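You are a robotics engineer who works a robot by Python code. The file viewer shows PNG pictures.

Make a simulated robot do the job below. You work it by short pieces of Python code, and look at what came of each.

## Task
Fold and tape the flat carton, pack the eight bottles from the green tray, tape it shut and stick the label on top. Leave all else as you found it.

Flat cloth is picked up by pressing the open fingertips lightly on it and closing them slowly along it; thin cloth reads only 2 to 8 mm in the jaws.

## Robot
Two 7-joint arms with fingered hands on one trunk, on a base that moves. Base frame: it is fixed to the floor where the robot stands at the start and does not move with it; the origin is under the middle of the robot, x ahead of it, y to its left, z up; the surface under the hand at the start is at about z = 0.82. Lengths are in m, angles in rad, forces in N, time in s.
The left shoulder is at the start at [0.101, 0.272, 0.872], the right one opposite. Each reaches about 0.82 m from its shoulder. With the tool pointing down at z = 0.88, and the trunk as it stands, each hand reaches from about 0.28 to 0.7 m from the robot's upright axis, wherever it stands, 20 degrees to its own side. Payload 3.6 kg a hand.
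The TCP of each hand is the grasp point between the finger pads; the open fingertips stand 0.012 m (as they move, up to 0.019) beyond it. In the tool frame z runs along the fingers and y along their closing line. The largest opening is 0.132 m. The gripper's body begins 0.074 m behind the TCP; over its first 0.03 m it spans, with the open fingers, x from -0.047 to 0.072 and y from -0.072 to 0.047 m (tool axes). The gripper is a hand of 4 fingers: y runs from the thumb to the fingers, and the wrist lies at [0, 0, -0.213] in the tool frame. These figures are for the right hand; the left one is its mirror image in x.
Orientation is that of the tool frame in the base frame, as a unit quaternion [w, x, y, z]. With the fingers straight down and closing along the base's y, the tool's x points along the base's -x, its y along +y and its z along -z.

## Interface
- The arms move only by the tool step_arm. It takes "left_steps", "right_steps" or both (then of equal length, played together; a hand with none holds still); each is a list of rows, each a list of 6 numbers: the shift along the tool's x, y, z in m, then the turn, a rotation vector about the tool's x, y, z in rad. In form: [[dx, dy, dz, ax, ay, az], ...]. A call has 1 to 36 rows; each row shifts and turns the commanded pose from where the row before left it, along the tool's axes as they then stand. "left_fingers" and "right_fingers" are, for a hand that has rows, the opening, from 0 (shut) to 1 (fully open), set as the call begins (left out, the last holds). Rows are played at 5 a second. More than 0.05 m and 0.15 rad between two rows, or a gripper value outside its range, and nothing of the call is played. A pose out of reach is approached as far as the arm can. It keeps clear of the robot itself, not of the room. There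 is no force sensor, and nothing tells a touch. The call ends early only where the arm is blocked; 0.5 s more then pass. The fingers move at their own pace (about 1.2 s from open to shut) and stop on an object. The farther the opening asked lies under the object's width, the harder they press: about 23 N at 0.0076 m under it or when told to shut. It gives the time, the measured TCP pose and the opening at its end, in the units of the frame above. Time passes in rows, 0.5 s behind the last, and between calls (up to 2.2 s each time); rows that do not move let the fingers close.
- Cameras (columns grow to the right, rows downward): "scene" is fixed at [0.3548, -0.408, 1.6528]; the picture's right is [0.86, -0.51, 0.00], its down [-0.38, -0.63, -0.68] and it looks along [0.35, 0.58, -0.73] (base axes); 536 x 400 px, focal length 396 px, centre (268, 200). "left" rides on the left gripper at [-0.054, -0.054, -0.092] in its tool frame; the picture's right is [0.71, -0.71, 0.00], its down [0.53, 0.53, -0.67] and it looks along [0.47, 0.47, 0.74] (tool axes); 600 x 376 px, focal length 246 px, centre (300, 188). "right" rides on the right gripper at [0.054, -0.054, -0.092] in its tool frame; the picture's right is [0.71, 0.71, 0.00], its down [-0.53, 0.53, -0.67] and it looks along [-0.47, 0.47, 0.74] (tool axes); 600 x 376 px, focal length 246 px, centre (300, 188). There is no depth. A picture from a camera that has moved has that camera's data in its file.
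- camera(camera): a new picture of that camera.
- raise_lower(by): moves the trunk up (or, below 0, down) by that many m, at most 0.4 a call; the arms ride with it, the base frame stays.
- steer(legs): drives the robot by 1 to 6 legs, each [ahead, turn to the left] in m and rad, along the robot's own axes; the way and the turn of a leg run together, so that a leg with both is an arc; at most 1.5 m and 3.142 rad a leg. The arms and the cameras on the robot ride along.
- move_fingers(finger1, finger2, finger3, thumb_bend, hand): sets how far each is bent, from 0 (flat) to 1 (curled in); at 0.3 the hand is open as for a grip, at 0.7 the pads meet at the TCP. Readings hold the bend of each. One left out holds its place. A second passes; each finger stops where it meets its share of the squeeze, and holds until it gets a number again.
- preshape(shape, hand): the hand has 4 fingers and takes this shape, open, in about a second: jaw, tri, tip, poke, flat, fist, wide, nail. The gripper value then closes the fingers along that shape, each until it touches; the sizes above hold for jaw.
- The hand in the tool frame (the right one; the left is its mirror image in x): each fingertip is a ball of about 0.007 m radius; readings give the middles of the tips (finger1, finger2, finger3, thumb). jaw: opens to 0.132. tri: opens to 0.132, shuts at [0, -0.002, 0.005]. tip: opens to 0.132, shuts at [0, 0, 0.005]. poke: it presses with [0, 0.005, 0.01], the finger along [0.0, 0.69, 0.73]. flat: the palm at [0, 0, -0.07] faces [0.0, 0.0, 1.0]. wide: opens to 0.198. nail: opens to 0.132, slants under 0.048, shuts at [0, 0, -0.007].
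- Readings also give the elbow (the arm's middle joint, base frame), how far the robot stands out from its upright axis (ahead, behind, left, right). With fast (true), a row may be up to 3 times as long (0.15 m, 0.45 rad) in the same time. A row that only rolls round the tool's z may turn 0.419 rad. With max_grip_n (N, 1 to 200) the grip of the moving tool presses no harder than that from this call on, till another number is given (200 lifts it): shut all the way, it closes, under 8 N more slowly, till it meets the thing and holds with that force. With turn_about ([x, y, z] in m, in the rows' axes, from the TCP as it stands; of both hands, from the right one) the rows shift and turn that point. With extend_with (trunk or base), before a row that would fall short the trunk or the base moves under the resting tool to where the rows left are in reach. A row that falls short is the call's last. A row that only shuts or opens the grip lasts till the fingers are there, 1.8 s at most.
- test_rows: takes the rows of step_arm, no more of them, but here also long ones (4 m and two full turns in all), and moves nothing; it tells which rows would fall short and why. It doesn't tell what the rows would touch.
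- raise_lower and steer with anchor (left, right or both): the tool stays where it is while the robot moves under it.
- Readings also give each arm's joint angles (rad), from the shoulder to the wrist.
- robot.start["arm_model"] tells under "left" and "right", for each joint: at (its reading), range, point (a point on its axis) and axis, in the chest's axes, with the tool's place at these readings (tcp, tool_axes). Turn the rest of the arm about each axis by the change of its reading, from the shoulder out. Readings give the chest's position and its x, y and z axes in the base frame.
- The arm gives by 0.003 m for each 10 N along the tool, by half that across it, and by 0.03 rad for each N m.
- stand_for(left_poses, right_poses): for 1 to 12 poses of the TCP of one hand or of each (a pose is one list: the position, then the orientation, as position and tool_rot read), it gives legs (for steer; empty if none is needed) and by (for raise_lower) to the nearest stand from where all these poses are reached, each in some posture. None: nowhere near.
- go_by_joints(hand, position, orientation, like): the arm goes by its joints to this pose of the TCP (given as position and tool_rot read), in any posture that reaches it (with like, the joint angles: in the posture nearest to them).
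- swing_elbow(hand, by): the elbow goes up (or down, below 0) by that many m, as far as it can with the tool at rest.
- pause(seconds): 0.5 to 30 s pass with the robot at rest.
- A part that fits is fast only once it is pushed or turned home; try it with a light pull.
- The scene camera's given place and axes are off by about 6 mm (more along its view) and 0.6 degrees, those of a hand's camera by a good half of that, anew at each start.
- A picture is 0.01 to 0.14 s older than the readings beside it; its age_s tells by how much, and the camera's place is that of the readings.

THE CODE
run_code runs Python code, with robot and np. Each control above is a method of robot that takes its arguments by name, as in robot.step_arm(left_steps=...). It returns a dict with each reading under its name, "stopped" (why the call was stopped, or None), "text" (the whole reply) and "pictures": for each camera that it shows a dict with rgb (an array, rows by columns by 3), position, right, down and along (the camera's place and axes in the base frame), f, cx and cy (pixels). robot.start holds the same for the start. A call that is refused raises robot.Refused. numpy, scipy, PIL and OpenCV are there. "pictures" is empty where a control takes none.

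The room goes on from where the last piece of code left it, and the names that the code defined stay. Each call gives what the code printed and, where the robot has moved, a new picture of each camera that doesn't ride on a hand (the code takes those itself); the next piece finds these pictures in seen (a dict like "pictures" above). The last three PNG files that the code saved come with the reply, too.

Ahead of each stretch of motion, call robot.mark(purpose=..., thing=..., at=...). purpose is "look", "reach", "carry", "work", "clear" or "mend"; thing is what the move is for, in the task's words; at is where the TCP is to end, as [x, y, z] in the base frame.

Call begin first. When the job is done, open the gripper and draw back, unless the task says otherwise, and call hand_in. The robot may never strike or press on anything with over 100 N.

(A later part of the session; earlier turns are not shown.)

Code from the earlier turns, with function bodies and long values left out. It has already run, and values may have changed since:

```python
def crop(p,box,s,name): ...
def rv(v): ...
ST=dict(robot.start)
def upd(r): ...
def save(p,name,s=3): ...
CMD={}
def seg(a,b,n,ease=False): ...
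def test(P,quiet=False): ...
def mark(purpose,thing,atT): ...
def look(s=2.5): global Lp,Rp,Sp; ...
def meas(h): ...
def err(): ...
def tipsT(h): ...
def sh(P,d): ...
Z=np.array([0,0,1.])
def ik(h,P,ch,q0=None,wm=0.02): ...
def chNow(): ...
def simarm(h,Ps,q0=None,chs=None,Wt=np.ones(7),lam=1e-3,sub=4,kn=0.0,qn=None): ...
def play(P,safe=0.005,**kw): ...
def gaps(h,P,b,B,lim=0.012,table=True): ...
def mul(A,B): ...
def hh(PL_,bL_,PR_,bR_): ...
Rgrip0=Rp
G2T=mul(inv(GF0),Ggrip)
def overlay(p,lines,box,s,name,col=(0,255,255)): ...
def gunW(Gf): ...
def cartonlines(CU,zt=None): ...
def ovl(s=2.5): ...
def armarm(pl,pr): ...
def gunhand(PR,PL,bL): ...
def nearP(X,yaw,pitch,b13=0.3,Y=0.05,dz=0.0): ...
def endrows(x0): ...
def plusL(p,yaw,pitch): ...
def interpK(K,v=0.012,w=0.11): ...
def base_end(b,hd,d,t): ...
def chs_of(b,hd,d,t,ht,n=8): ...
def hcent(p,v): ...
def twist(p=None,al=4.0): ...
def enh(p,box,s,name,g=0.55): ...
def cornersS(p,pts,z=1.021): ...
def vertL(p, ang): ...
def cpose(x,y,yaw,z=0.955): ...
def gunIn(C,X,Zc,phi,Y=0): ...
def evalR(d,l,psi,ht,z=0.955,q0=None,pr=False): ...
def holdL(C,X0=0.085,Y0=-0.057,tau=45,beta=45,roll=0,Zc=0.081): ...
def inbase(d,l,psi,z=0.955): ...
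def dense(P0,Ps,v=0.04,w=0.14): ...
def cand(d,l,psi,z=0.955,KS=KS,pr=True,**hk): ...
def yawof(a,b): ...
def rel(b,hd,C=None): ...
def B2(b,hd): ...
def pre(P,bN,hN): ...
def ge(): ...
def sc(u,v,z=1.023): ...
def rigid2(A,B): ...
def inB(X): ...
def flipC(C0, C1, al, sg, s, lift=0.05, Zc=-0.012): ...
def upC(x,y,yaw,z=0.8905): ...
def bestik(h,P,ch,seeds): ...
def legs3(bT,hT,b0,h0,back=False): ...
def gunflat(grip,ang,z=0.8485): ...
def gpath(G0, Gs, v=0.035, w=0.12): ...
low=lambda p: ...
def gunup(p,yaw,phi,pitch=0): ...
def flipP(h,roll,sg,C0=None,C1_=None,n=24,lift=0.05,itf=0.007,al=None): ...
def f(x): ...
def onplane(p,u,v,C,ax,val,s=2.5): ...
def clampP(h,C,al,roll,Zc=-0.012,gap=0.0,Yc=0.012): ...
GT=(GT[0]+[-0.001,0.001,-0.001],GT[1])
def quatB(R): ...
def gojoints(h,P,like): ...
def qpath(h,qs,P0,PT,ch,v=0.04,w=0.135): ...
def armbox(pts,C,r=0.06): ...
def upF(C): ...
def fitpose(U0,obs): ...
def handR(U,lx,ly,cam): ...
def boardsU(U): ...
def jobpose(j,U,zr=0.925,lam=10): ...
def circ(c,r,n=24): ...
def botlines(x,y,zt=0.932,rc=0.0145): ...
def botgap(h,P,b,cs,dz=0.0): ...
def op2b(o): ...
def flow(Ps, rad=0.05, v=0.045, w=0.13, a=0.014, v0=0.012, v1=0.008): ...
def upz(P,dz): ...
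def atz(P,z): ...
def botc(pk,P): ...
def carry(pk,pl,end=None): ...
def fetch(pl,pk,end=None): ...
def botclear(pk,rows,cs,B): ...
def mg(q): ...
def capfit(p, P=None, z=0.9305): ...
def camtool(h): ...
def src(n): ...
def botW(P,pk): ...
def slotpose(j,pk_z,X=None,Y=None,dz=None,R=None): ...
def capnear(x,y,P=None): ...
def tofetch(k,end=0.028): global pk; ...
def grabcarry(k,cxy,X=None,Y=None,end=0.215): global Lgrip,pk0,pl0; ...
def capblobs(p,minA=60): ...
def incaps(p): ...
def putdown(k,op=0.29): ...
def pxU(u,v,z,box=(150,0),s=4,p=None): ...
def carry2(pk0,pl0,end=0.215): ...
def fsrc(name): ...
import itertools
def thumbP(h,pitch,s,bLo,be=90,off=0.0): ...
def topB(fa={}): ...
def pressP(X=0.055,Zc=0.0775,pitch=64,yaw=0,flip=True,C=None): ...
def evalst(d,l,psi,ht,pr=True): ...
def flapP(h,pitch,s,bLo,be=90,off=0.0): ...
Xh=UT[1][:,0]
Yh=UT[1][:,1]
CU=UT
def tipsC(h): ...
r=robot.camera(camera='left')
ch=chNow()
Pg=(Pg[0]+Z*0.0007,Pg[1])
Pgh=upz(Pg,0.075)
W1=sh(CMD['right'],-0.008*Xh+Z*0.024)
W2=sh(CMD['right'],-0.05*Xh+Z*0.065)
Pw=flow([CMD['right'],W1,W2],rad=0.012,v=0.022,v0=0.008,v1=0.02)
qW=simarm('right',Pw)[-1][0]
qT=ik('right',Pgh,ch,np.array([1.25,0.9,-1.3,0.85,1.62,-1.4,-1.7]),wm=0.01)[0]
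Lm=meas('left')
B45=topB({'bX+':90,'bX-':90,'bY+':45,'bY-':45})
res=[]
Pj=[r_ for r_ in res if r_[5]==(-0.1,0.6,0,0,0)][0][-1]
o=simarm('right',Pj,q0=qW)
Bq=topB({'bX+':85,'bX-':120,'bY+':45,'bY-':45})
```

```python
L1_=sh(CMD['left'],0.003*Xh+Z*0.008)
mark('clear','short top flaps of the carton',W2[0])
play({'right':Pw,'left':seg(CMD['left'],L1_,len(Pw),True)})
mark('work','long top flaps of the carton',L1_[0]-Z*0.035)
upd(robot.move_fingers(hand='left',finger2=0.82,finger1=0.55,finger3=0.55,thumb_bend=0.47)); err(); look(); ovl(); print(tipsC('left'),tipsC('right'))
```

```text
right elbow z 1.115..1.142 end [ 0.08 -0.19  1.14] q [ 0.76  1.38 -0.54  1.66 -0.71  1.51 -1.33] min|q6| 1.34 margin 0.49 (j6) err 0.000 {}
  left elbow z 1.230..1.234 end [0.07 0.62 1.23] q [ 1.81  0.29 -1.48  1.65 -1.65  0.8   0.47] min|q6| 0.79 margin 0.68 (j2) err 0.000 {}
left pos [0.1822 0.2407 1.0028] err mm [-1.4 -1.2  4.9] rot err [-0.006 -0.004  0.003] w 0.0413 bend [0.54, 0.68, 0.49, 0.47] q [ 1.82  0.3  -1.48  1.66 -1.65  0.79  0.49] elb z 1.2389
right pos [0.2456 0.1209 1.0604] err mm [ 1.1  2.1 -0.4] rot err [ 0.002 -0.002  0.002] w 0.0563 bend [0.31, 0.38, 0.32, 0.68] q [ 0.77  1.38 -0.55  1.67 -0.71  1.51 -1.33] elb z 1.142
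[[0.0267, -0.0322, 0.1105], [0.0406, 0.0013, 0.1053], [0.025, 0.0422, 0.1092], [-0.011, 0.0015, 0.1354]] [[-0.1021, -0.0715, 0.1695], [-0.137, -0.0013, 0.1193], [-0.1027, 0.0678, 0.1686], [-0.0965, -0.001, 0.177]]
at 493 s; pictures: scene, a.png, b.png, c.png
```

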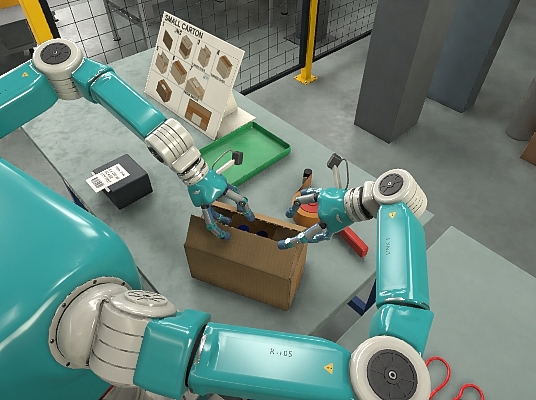

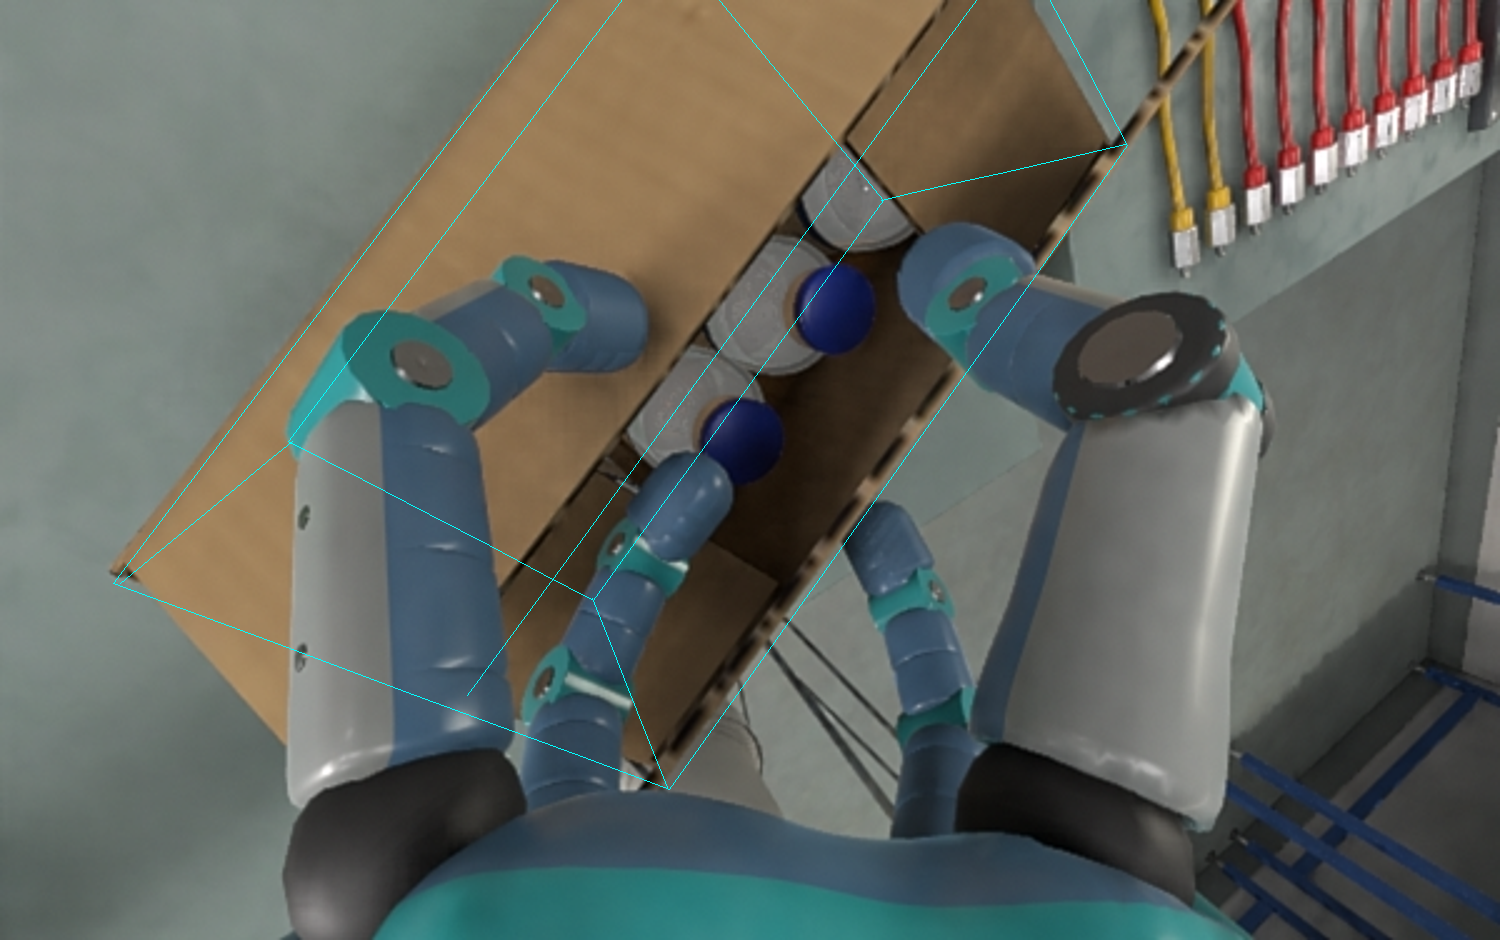

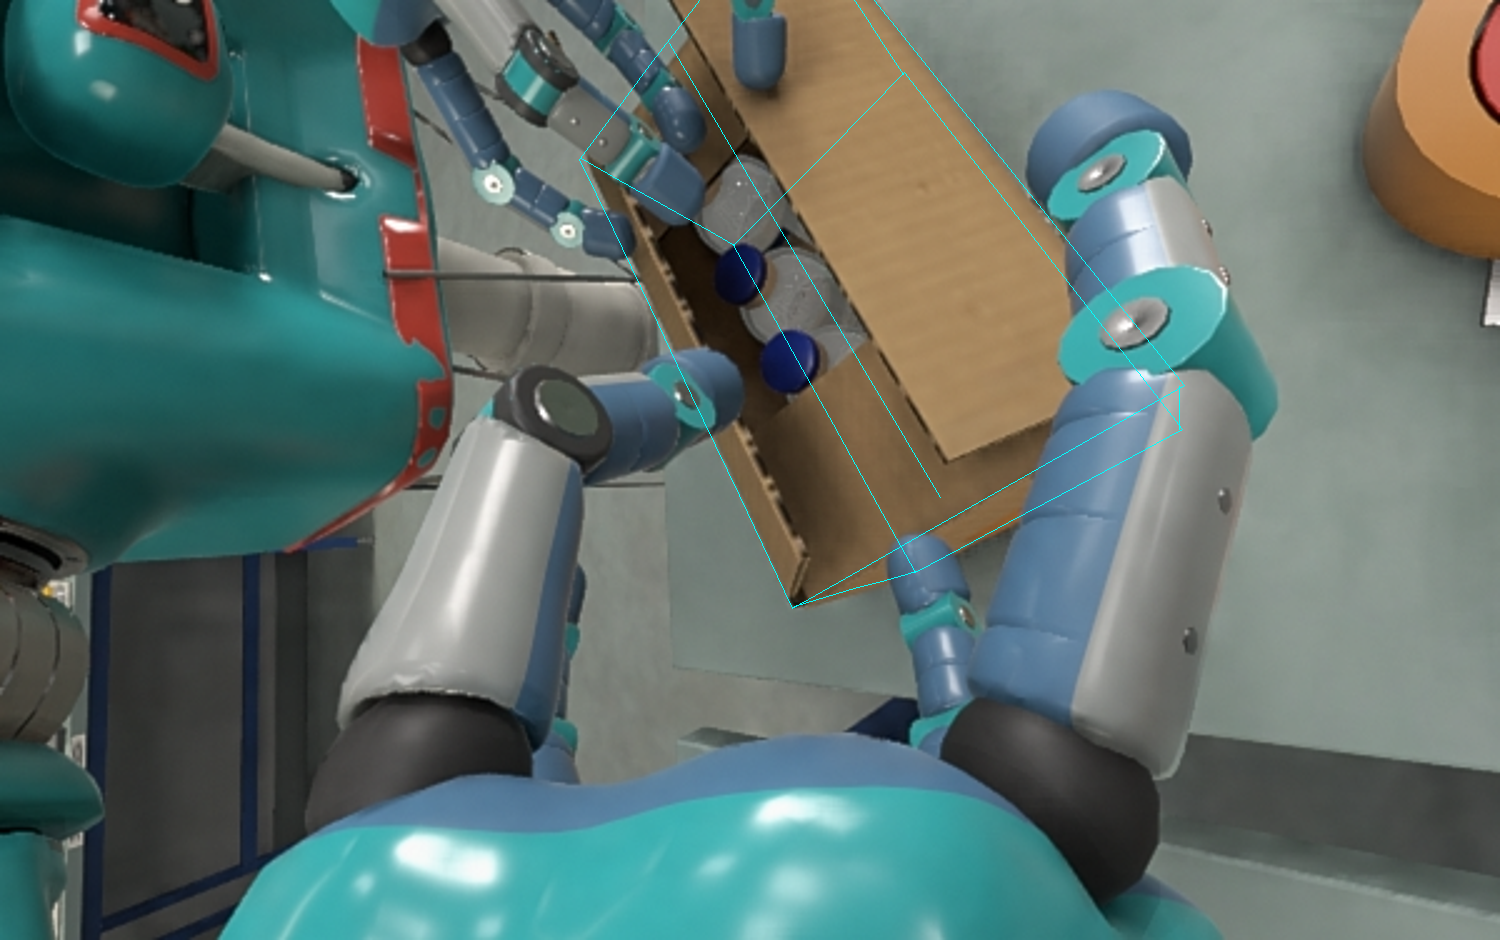

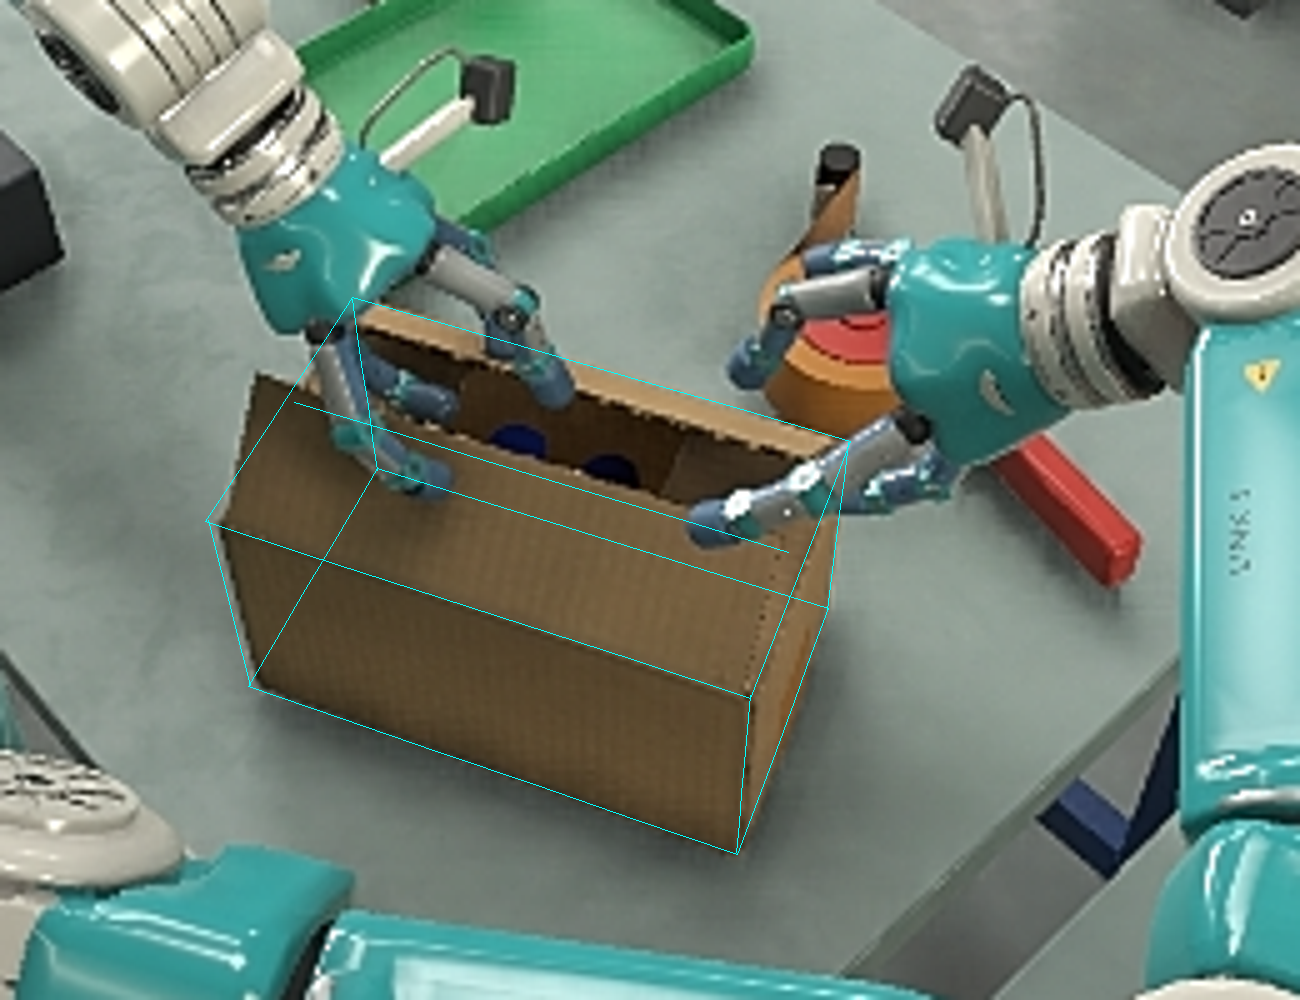

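```python
look(); crop(Sp,(180,180,290,270),10,'c.png'); crop(Rp,(150,0,350,130),7,'b.png')
r=robot.test_rows(left_steps=[[0,0,0,0,0,0]]); print(r['text'])
```

```text
every row is in reach
left fingertips at the last pose, as now bent (base frame): [[0.613, 0.122, 0.995], [0.578, 0.111, 0.989], [0.555, 0.074, 0.993], [0.609, 0.071, 1.019]]
at 493 s; pictures: scene, a.png, c.png, b.png
```

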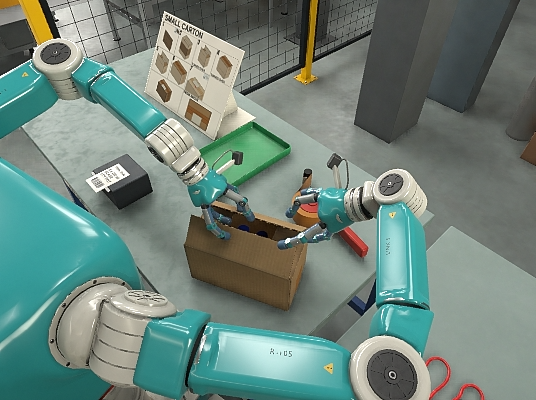

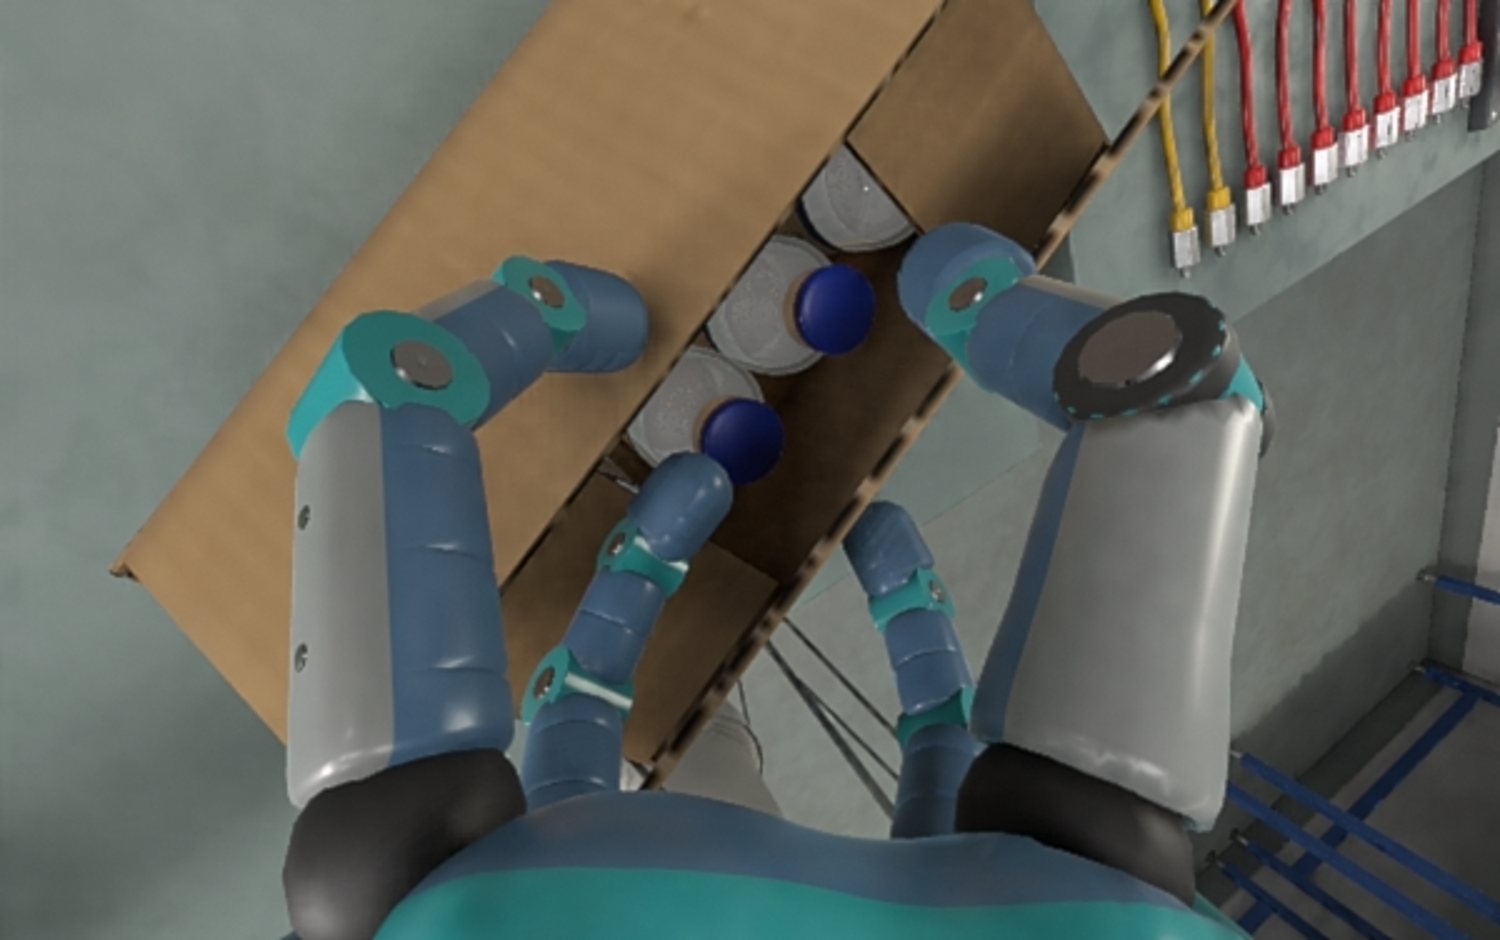

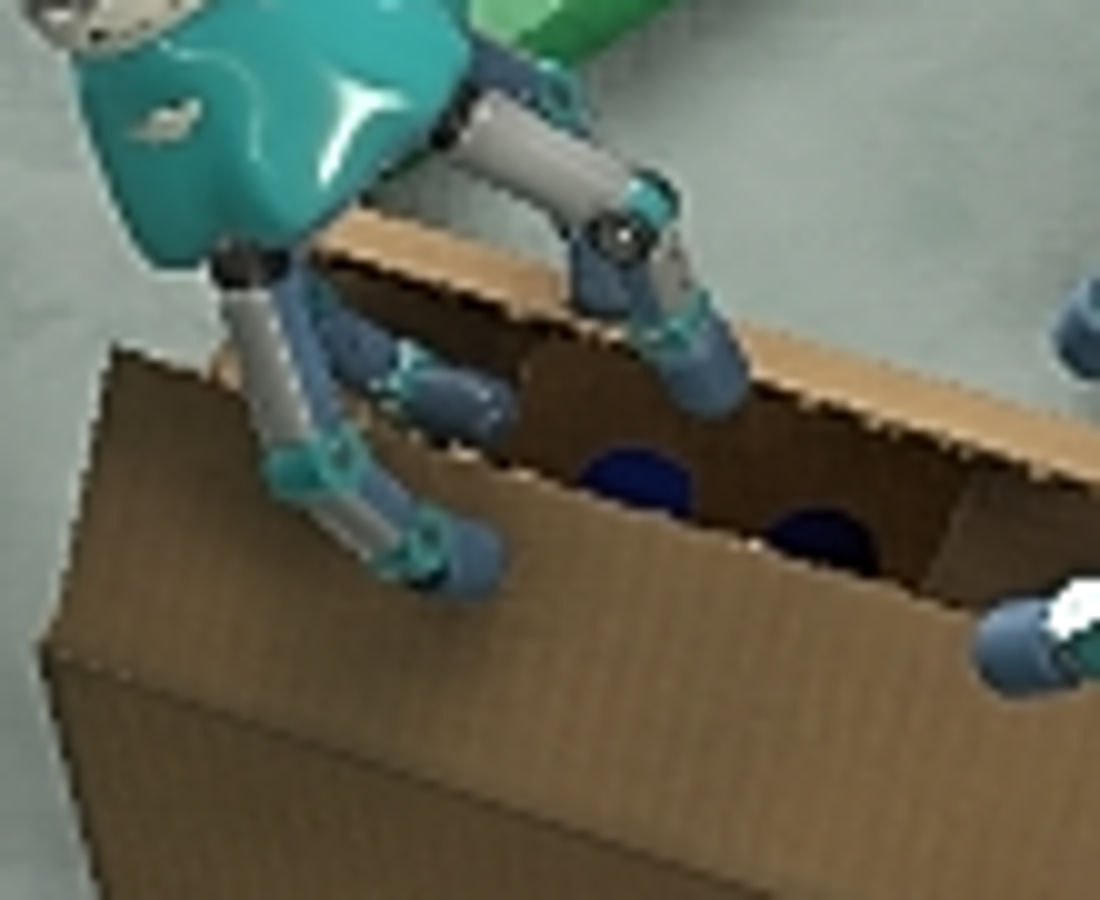

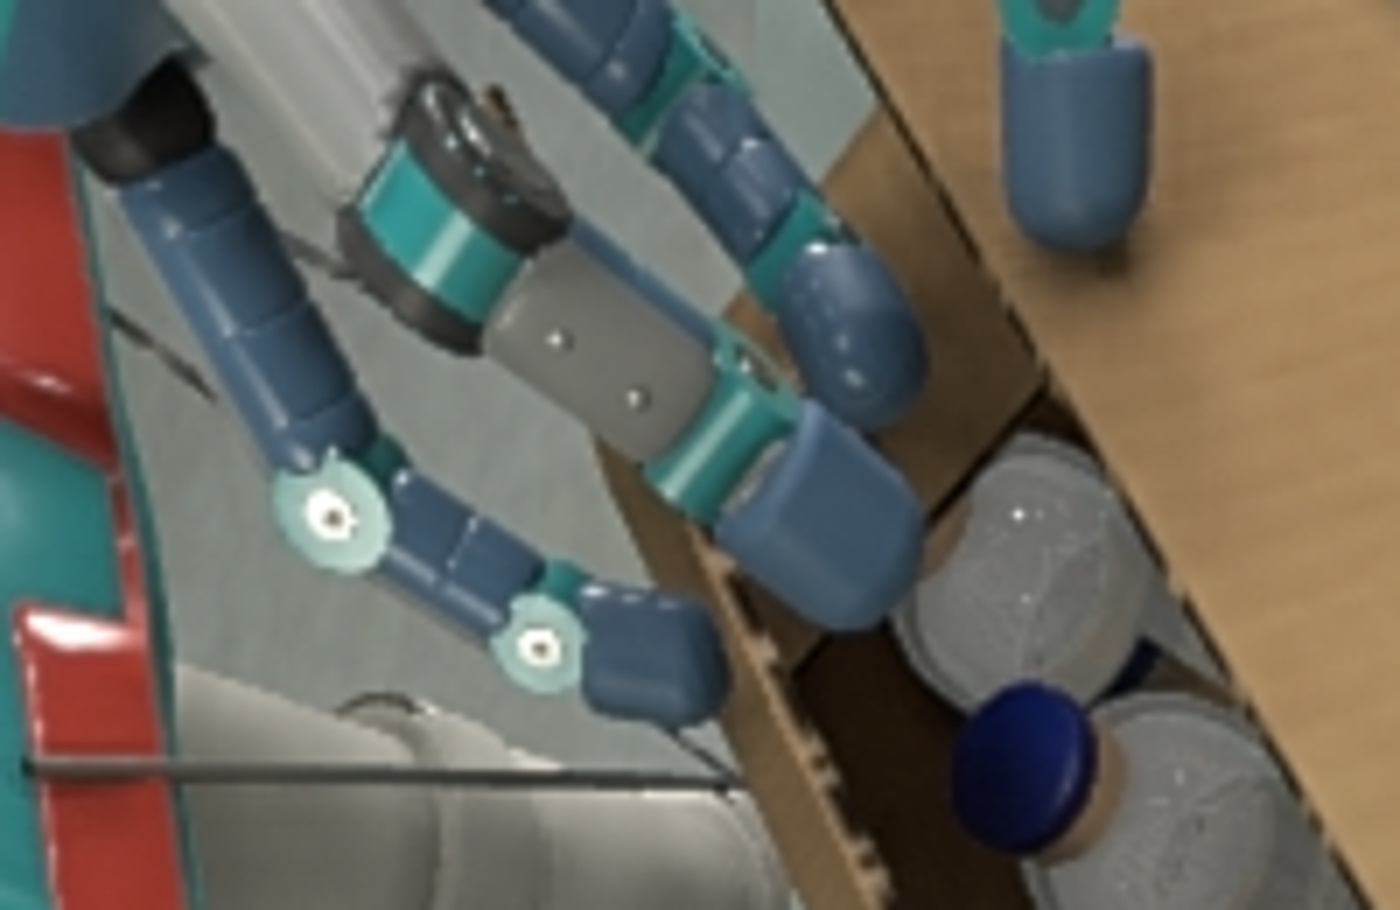

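```python
upd(robot.move_fingers(hand='left',finger2=0.92)); print(ST['left_bend'],tipsC('left')); look(); crop(Sp,(180,180,290,270),10,'c.png'); crop(Rp,(150,0,350,130),7,'b.png')
```

```text
[0.54, 0.85, 0.49, 0.47] [[0.0273, -0.0325, 0.1105], [0.0301, 0.0013, 0.1333], [0.0245, 0.0415, 0.1089], [-0.0117, 0.0009, 0.135]]
at 494 s; pictures: scene, a.png, c.png, b.png
```

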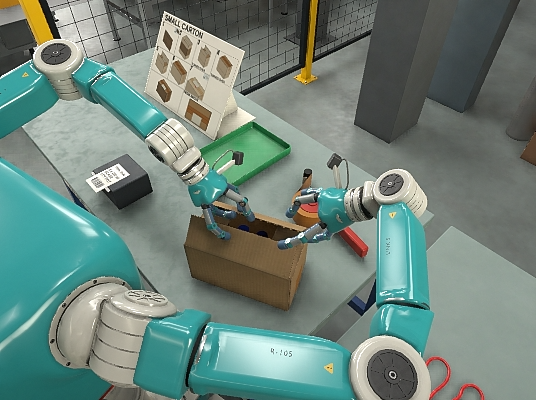

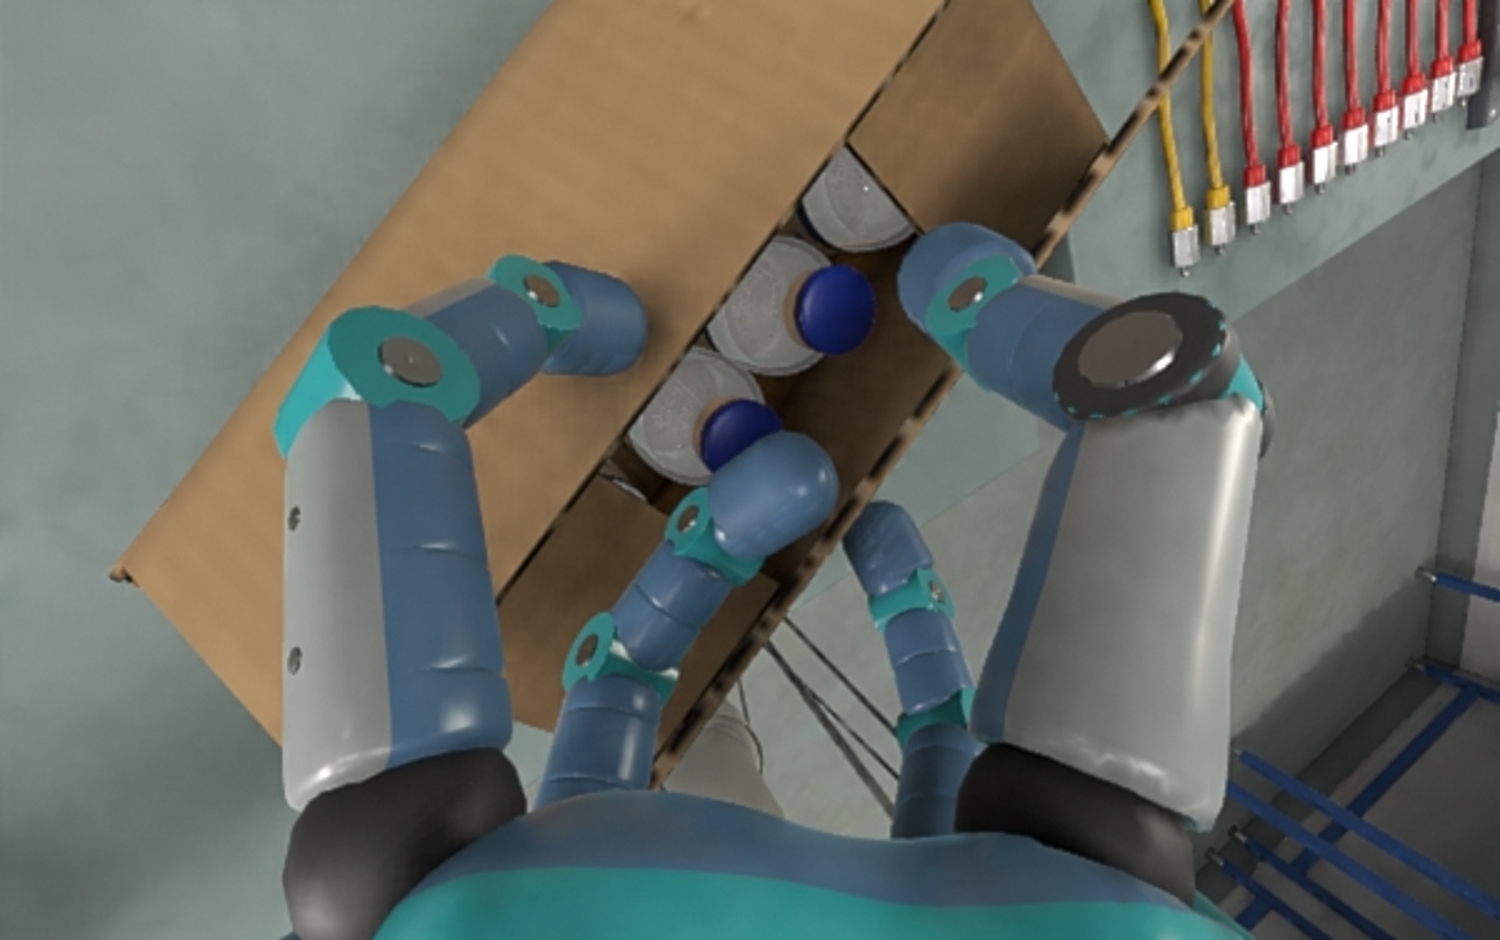

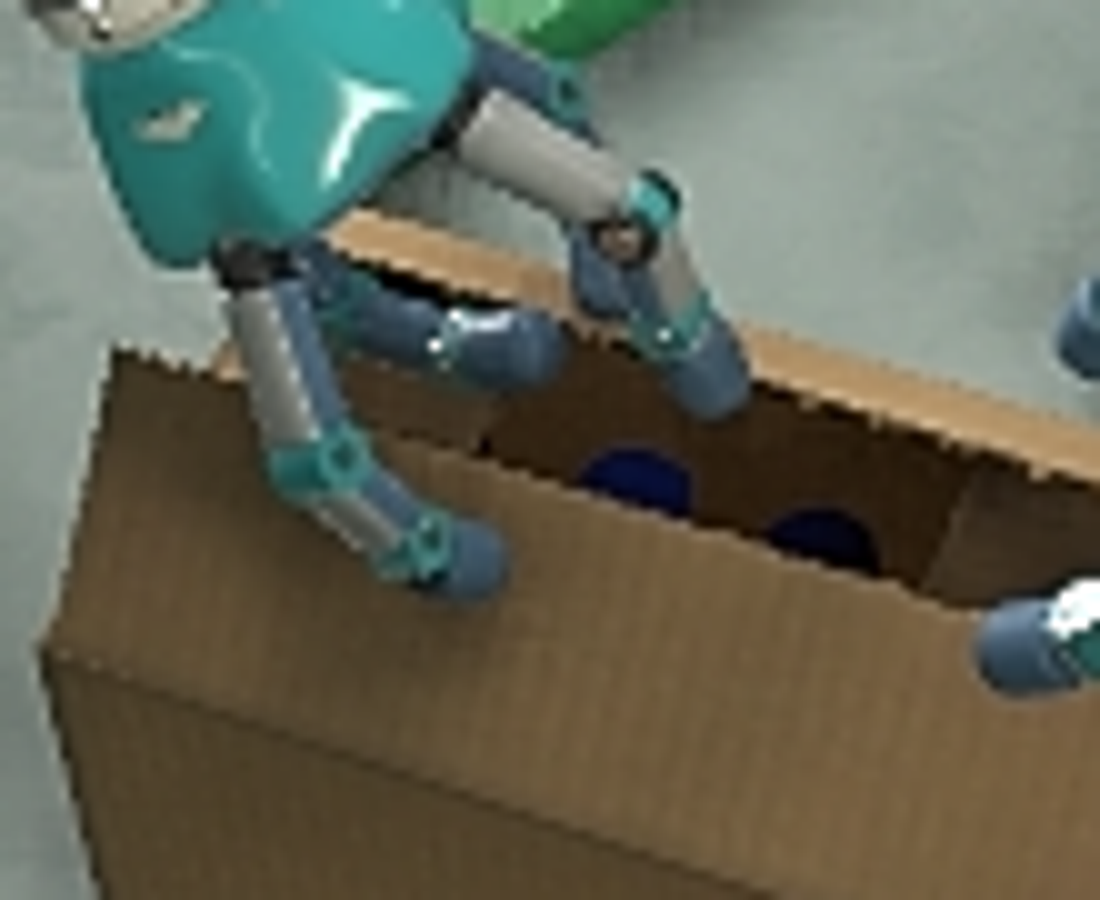

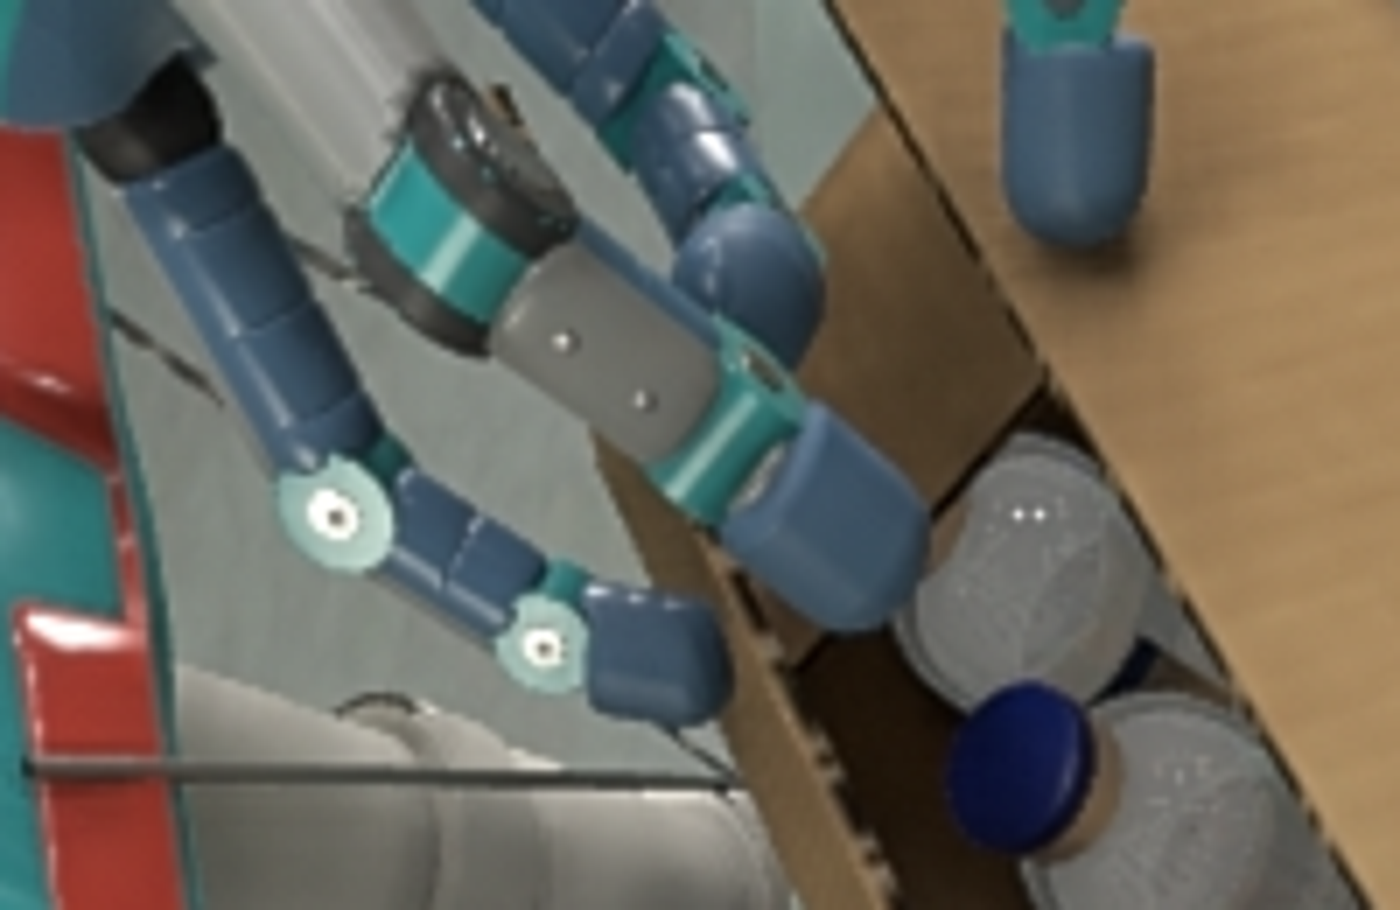

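```python
L2_=sh(CMD['left'],Z*-0.036-0.004*Yh); n=len(Pj)
PL=seg(CMD['left'],L2_,12,True); PL+=[L2_]*(n-12)
print(np.linalg.norm(CMD['right'][0]-W2[0]),min(hh(a,0.5,b,0.45)[0] for a,b in zip(PL,Pj)))
mark('work','long top flaps of the carton',L2_[0])
play({'left':PL,'right':Pj},right_fingers=0.52); err(); look(); print(tipsC('left'))
W=[L[i:i+2] for L in cartonlines(CU)+gunW(GT) for i in range(len(L)-1)]
overlay(Lp,W,(0,0,600,376),2.5,'a.png'); overlay(Rp,W,(0,0,600,376),2.5,'b.png'); overlay(Sp,W,(140,140,400,340),5,'c.png')
```

```text
0.0 0.071
  left elbow z 1.209..1.234 end [0.07 0.62 1.21] q [ 1.74  0.27 -1.52  1.63 -1.73  0.77  0.48] min|q6| 0.75 margin 0.67 (j2) err 0.000 {}
  right elbow z 1.092..1.257 end [0.2  0.01 1.22] q [ 1.64  0.86 -1.9   0.96  2.08 -1.25 -1.64] min|q6| 0.06 margin 0.30 (j3) err 0.000 {}
left pos [0.1873 0.2415 0.9702] err mm [ 0.1 -2.2  8.3] rot err [-0.011 -0.003 -0.   ] w 0.0345 bend [0.64, 0.88, 0.56, 0.47] q [ 1.76  0.27 -1.52  1.64 -1.72  0.74  0.5 ] elb z 1.2184
right pos [0.4451 0.1277 0.9272] err mm [-0.4  2.2 -1.2] rot err [0.002 0.006 0.007] w 0.0686 bend [0.49, 0.49, 0.49, 0.49] q [ 1.63  0.86 -1.87  0.96  2.06 -1.26 -1.64] elb z 1.2187
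[[0.0278, -0.0229, 0.0809], [0.0279, -0.0027, 0.1057], [0.0251, 0.0272, 0.0783], [-0.0125, -0.0033, 0.1029]]
at 500 s; pictures: scene, a.png, b.png, c.png
```

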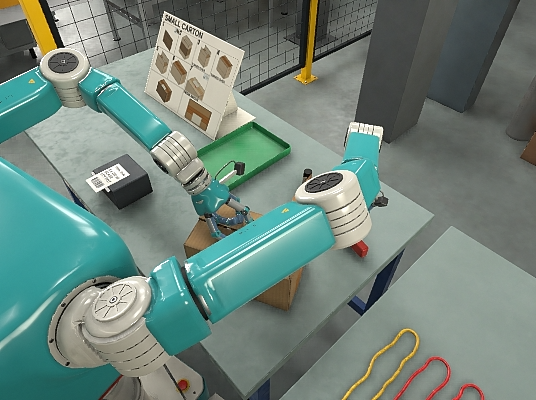

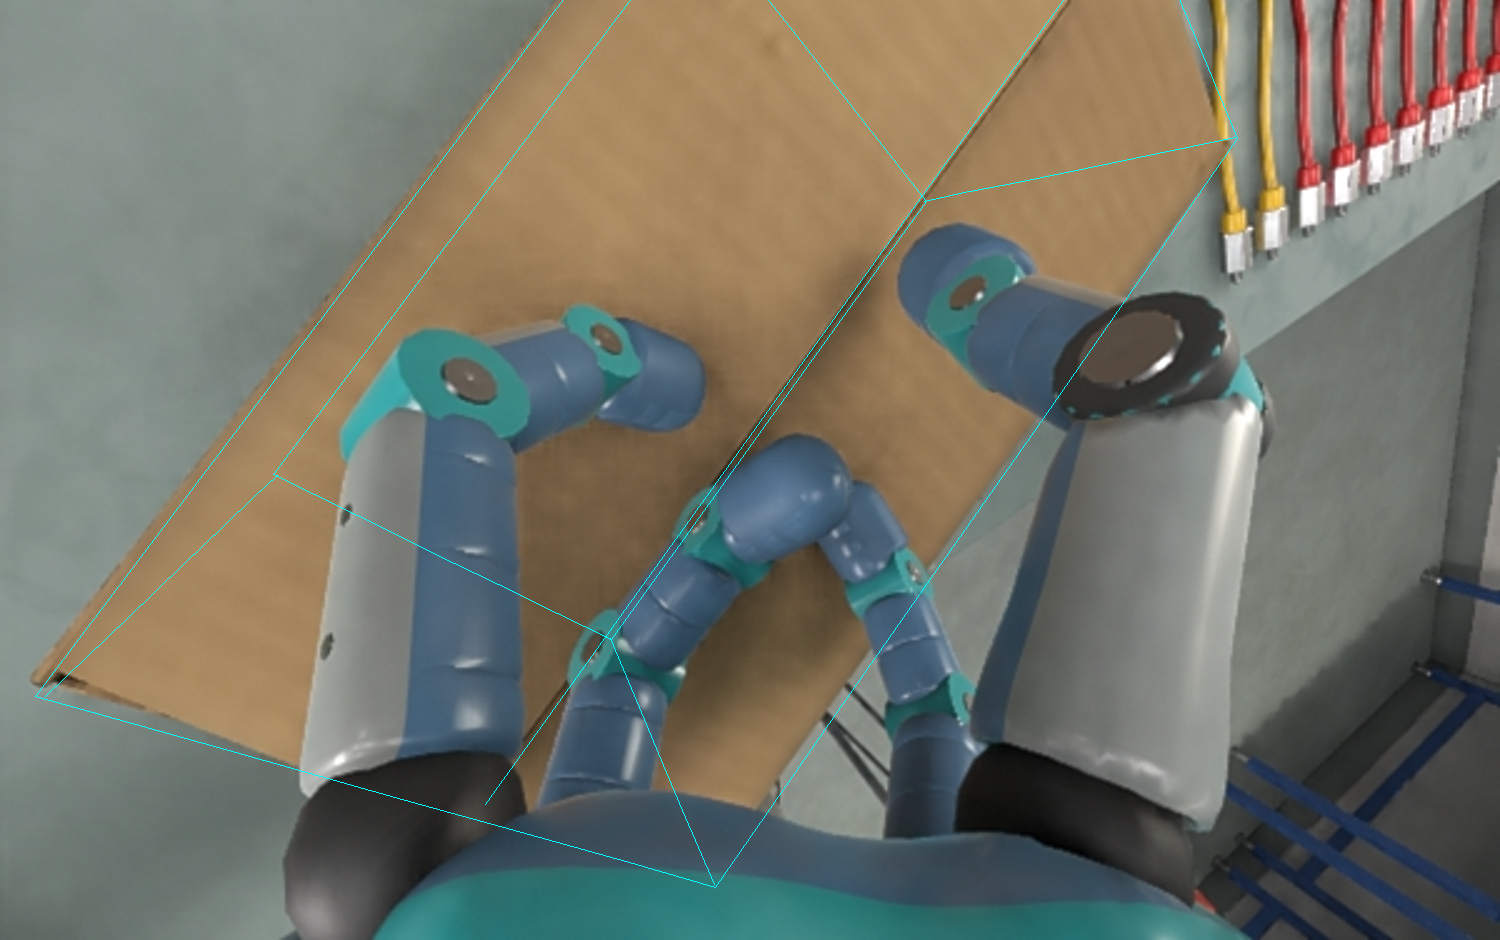

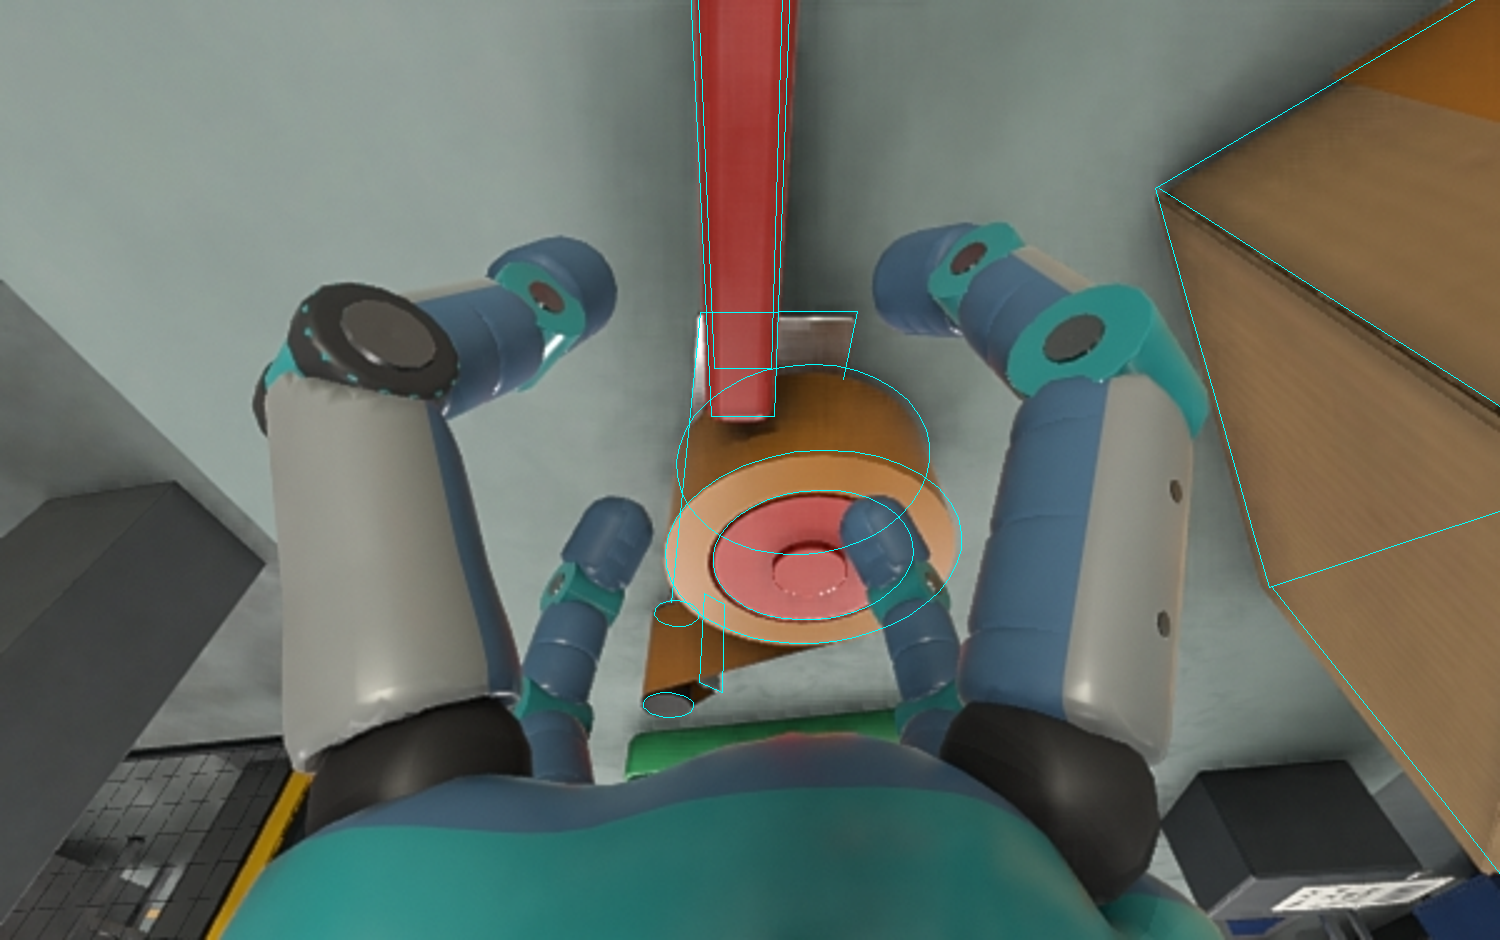

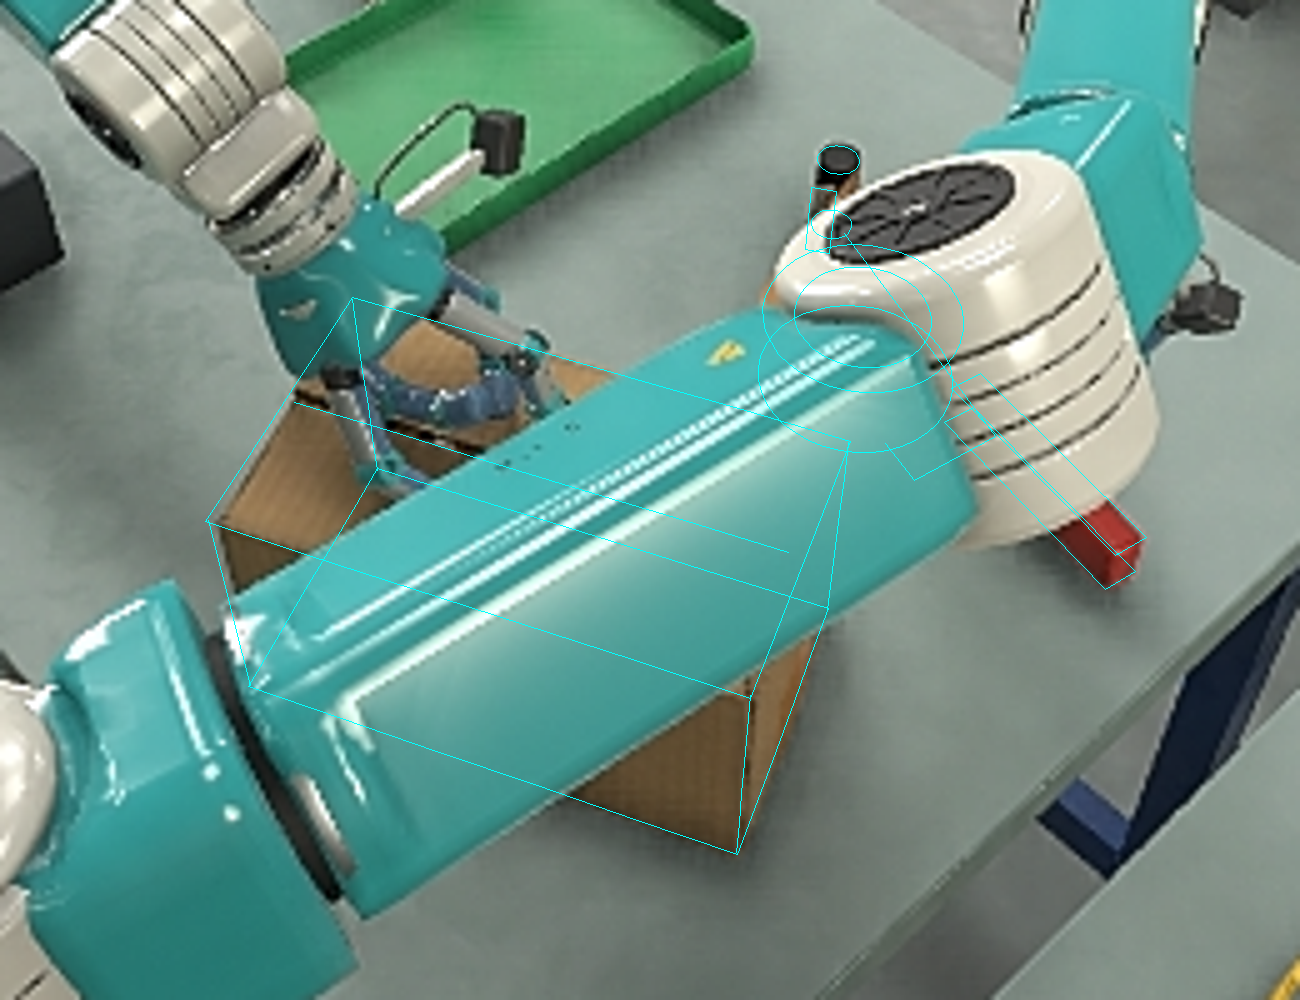

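```python
CMD['right']=(CMD['right'][0]+np.array([0.0003,0.002,-0.0005]),rv(np.array([0.001,0.003,0.004]))@CMD['right'][1])
PR=flow([CMD['right'],Pg],v=0.017,a=0.006,v0=0.008,v1=0.004); L3_=sh(CMD['left'],Z*-0.003)
mark('reach','tape gun',Pg[0])
play({'right':PR,'left':seg(CMD['left'],L3_,len(PR))})
play({'right':[Pg]},right_fingers=0.0); err(); print(np.round((tipsT('right')-GT[0])@GT[1],4),tipsC('left')); look(); Rg1=Rp
save(Rgrip0,'c.png',2.5)
```

```text
right elbow z 1.168..1.212 end [0.2  0.01 1.17] q [ 1.46  0.79 -1.8   0.88  1.97 -1.17 -1.65] min|q6| 1.17 margin 0.70 (j3) err 0.000 {}
  left elbow z 1.212..1.214 end [0.07 0.62 1.21] q [ 1.74  0.26 -1.54  1.63 -1.74  0.75  0.49] min|q6| 0.74 margin 0.66 (j2) err 0.000 {}
  right elbow z 1.170..1.170 end [0.2  0.01 1.17] q [ 1.48  0.78 -1.83  0.88  2.   -1.16 -1.65] min|q6| 1.16 margin 0.73 (j3) err 0.000 {}
left pos [0.1867 0.2408 0.9658] err mm [-0.6 -2.9  6.9] rot err [-0.011 -0.002  0.002] w 0.0345 bend [0.64, 0.88, 0.57, 0.47] q [ 1.76  0.27 -1.53  1.64 -1.73  0.74  0.5 ] elb z 1.2166
right pos [0.445  0.1255 0.8547] err mm [-0.4 -0.   1.2] rot err [-0.004 -0.001 -0.004] w 0.0297 bend [0.62, 0.62, 0.61, 0.61] q [ 1.49  0.79 -1.85  0.89  2.01 -1.16 -1.64] elb z 1.1733
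[[ 0.222   0.0504 -0.0017]
 [ 0.1935  0.0496 -0.0015]
 [ 0.1914  0.0196 -0.0021]
 [ 0.2221  0.0206 -0.0011]] [[0.0275, -0.022, 0.0765], [0.0275, -0.0018, 0.1013], [0.0245, 0.0274, 0.0738], [-0.0128, -0.0025, 0.0985]]
at 504 s; pictures: scene, a.png, b.png, c.png
```

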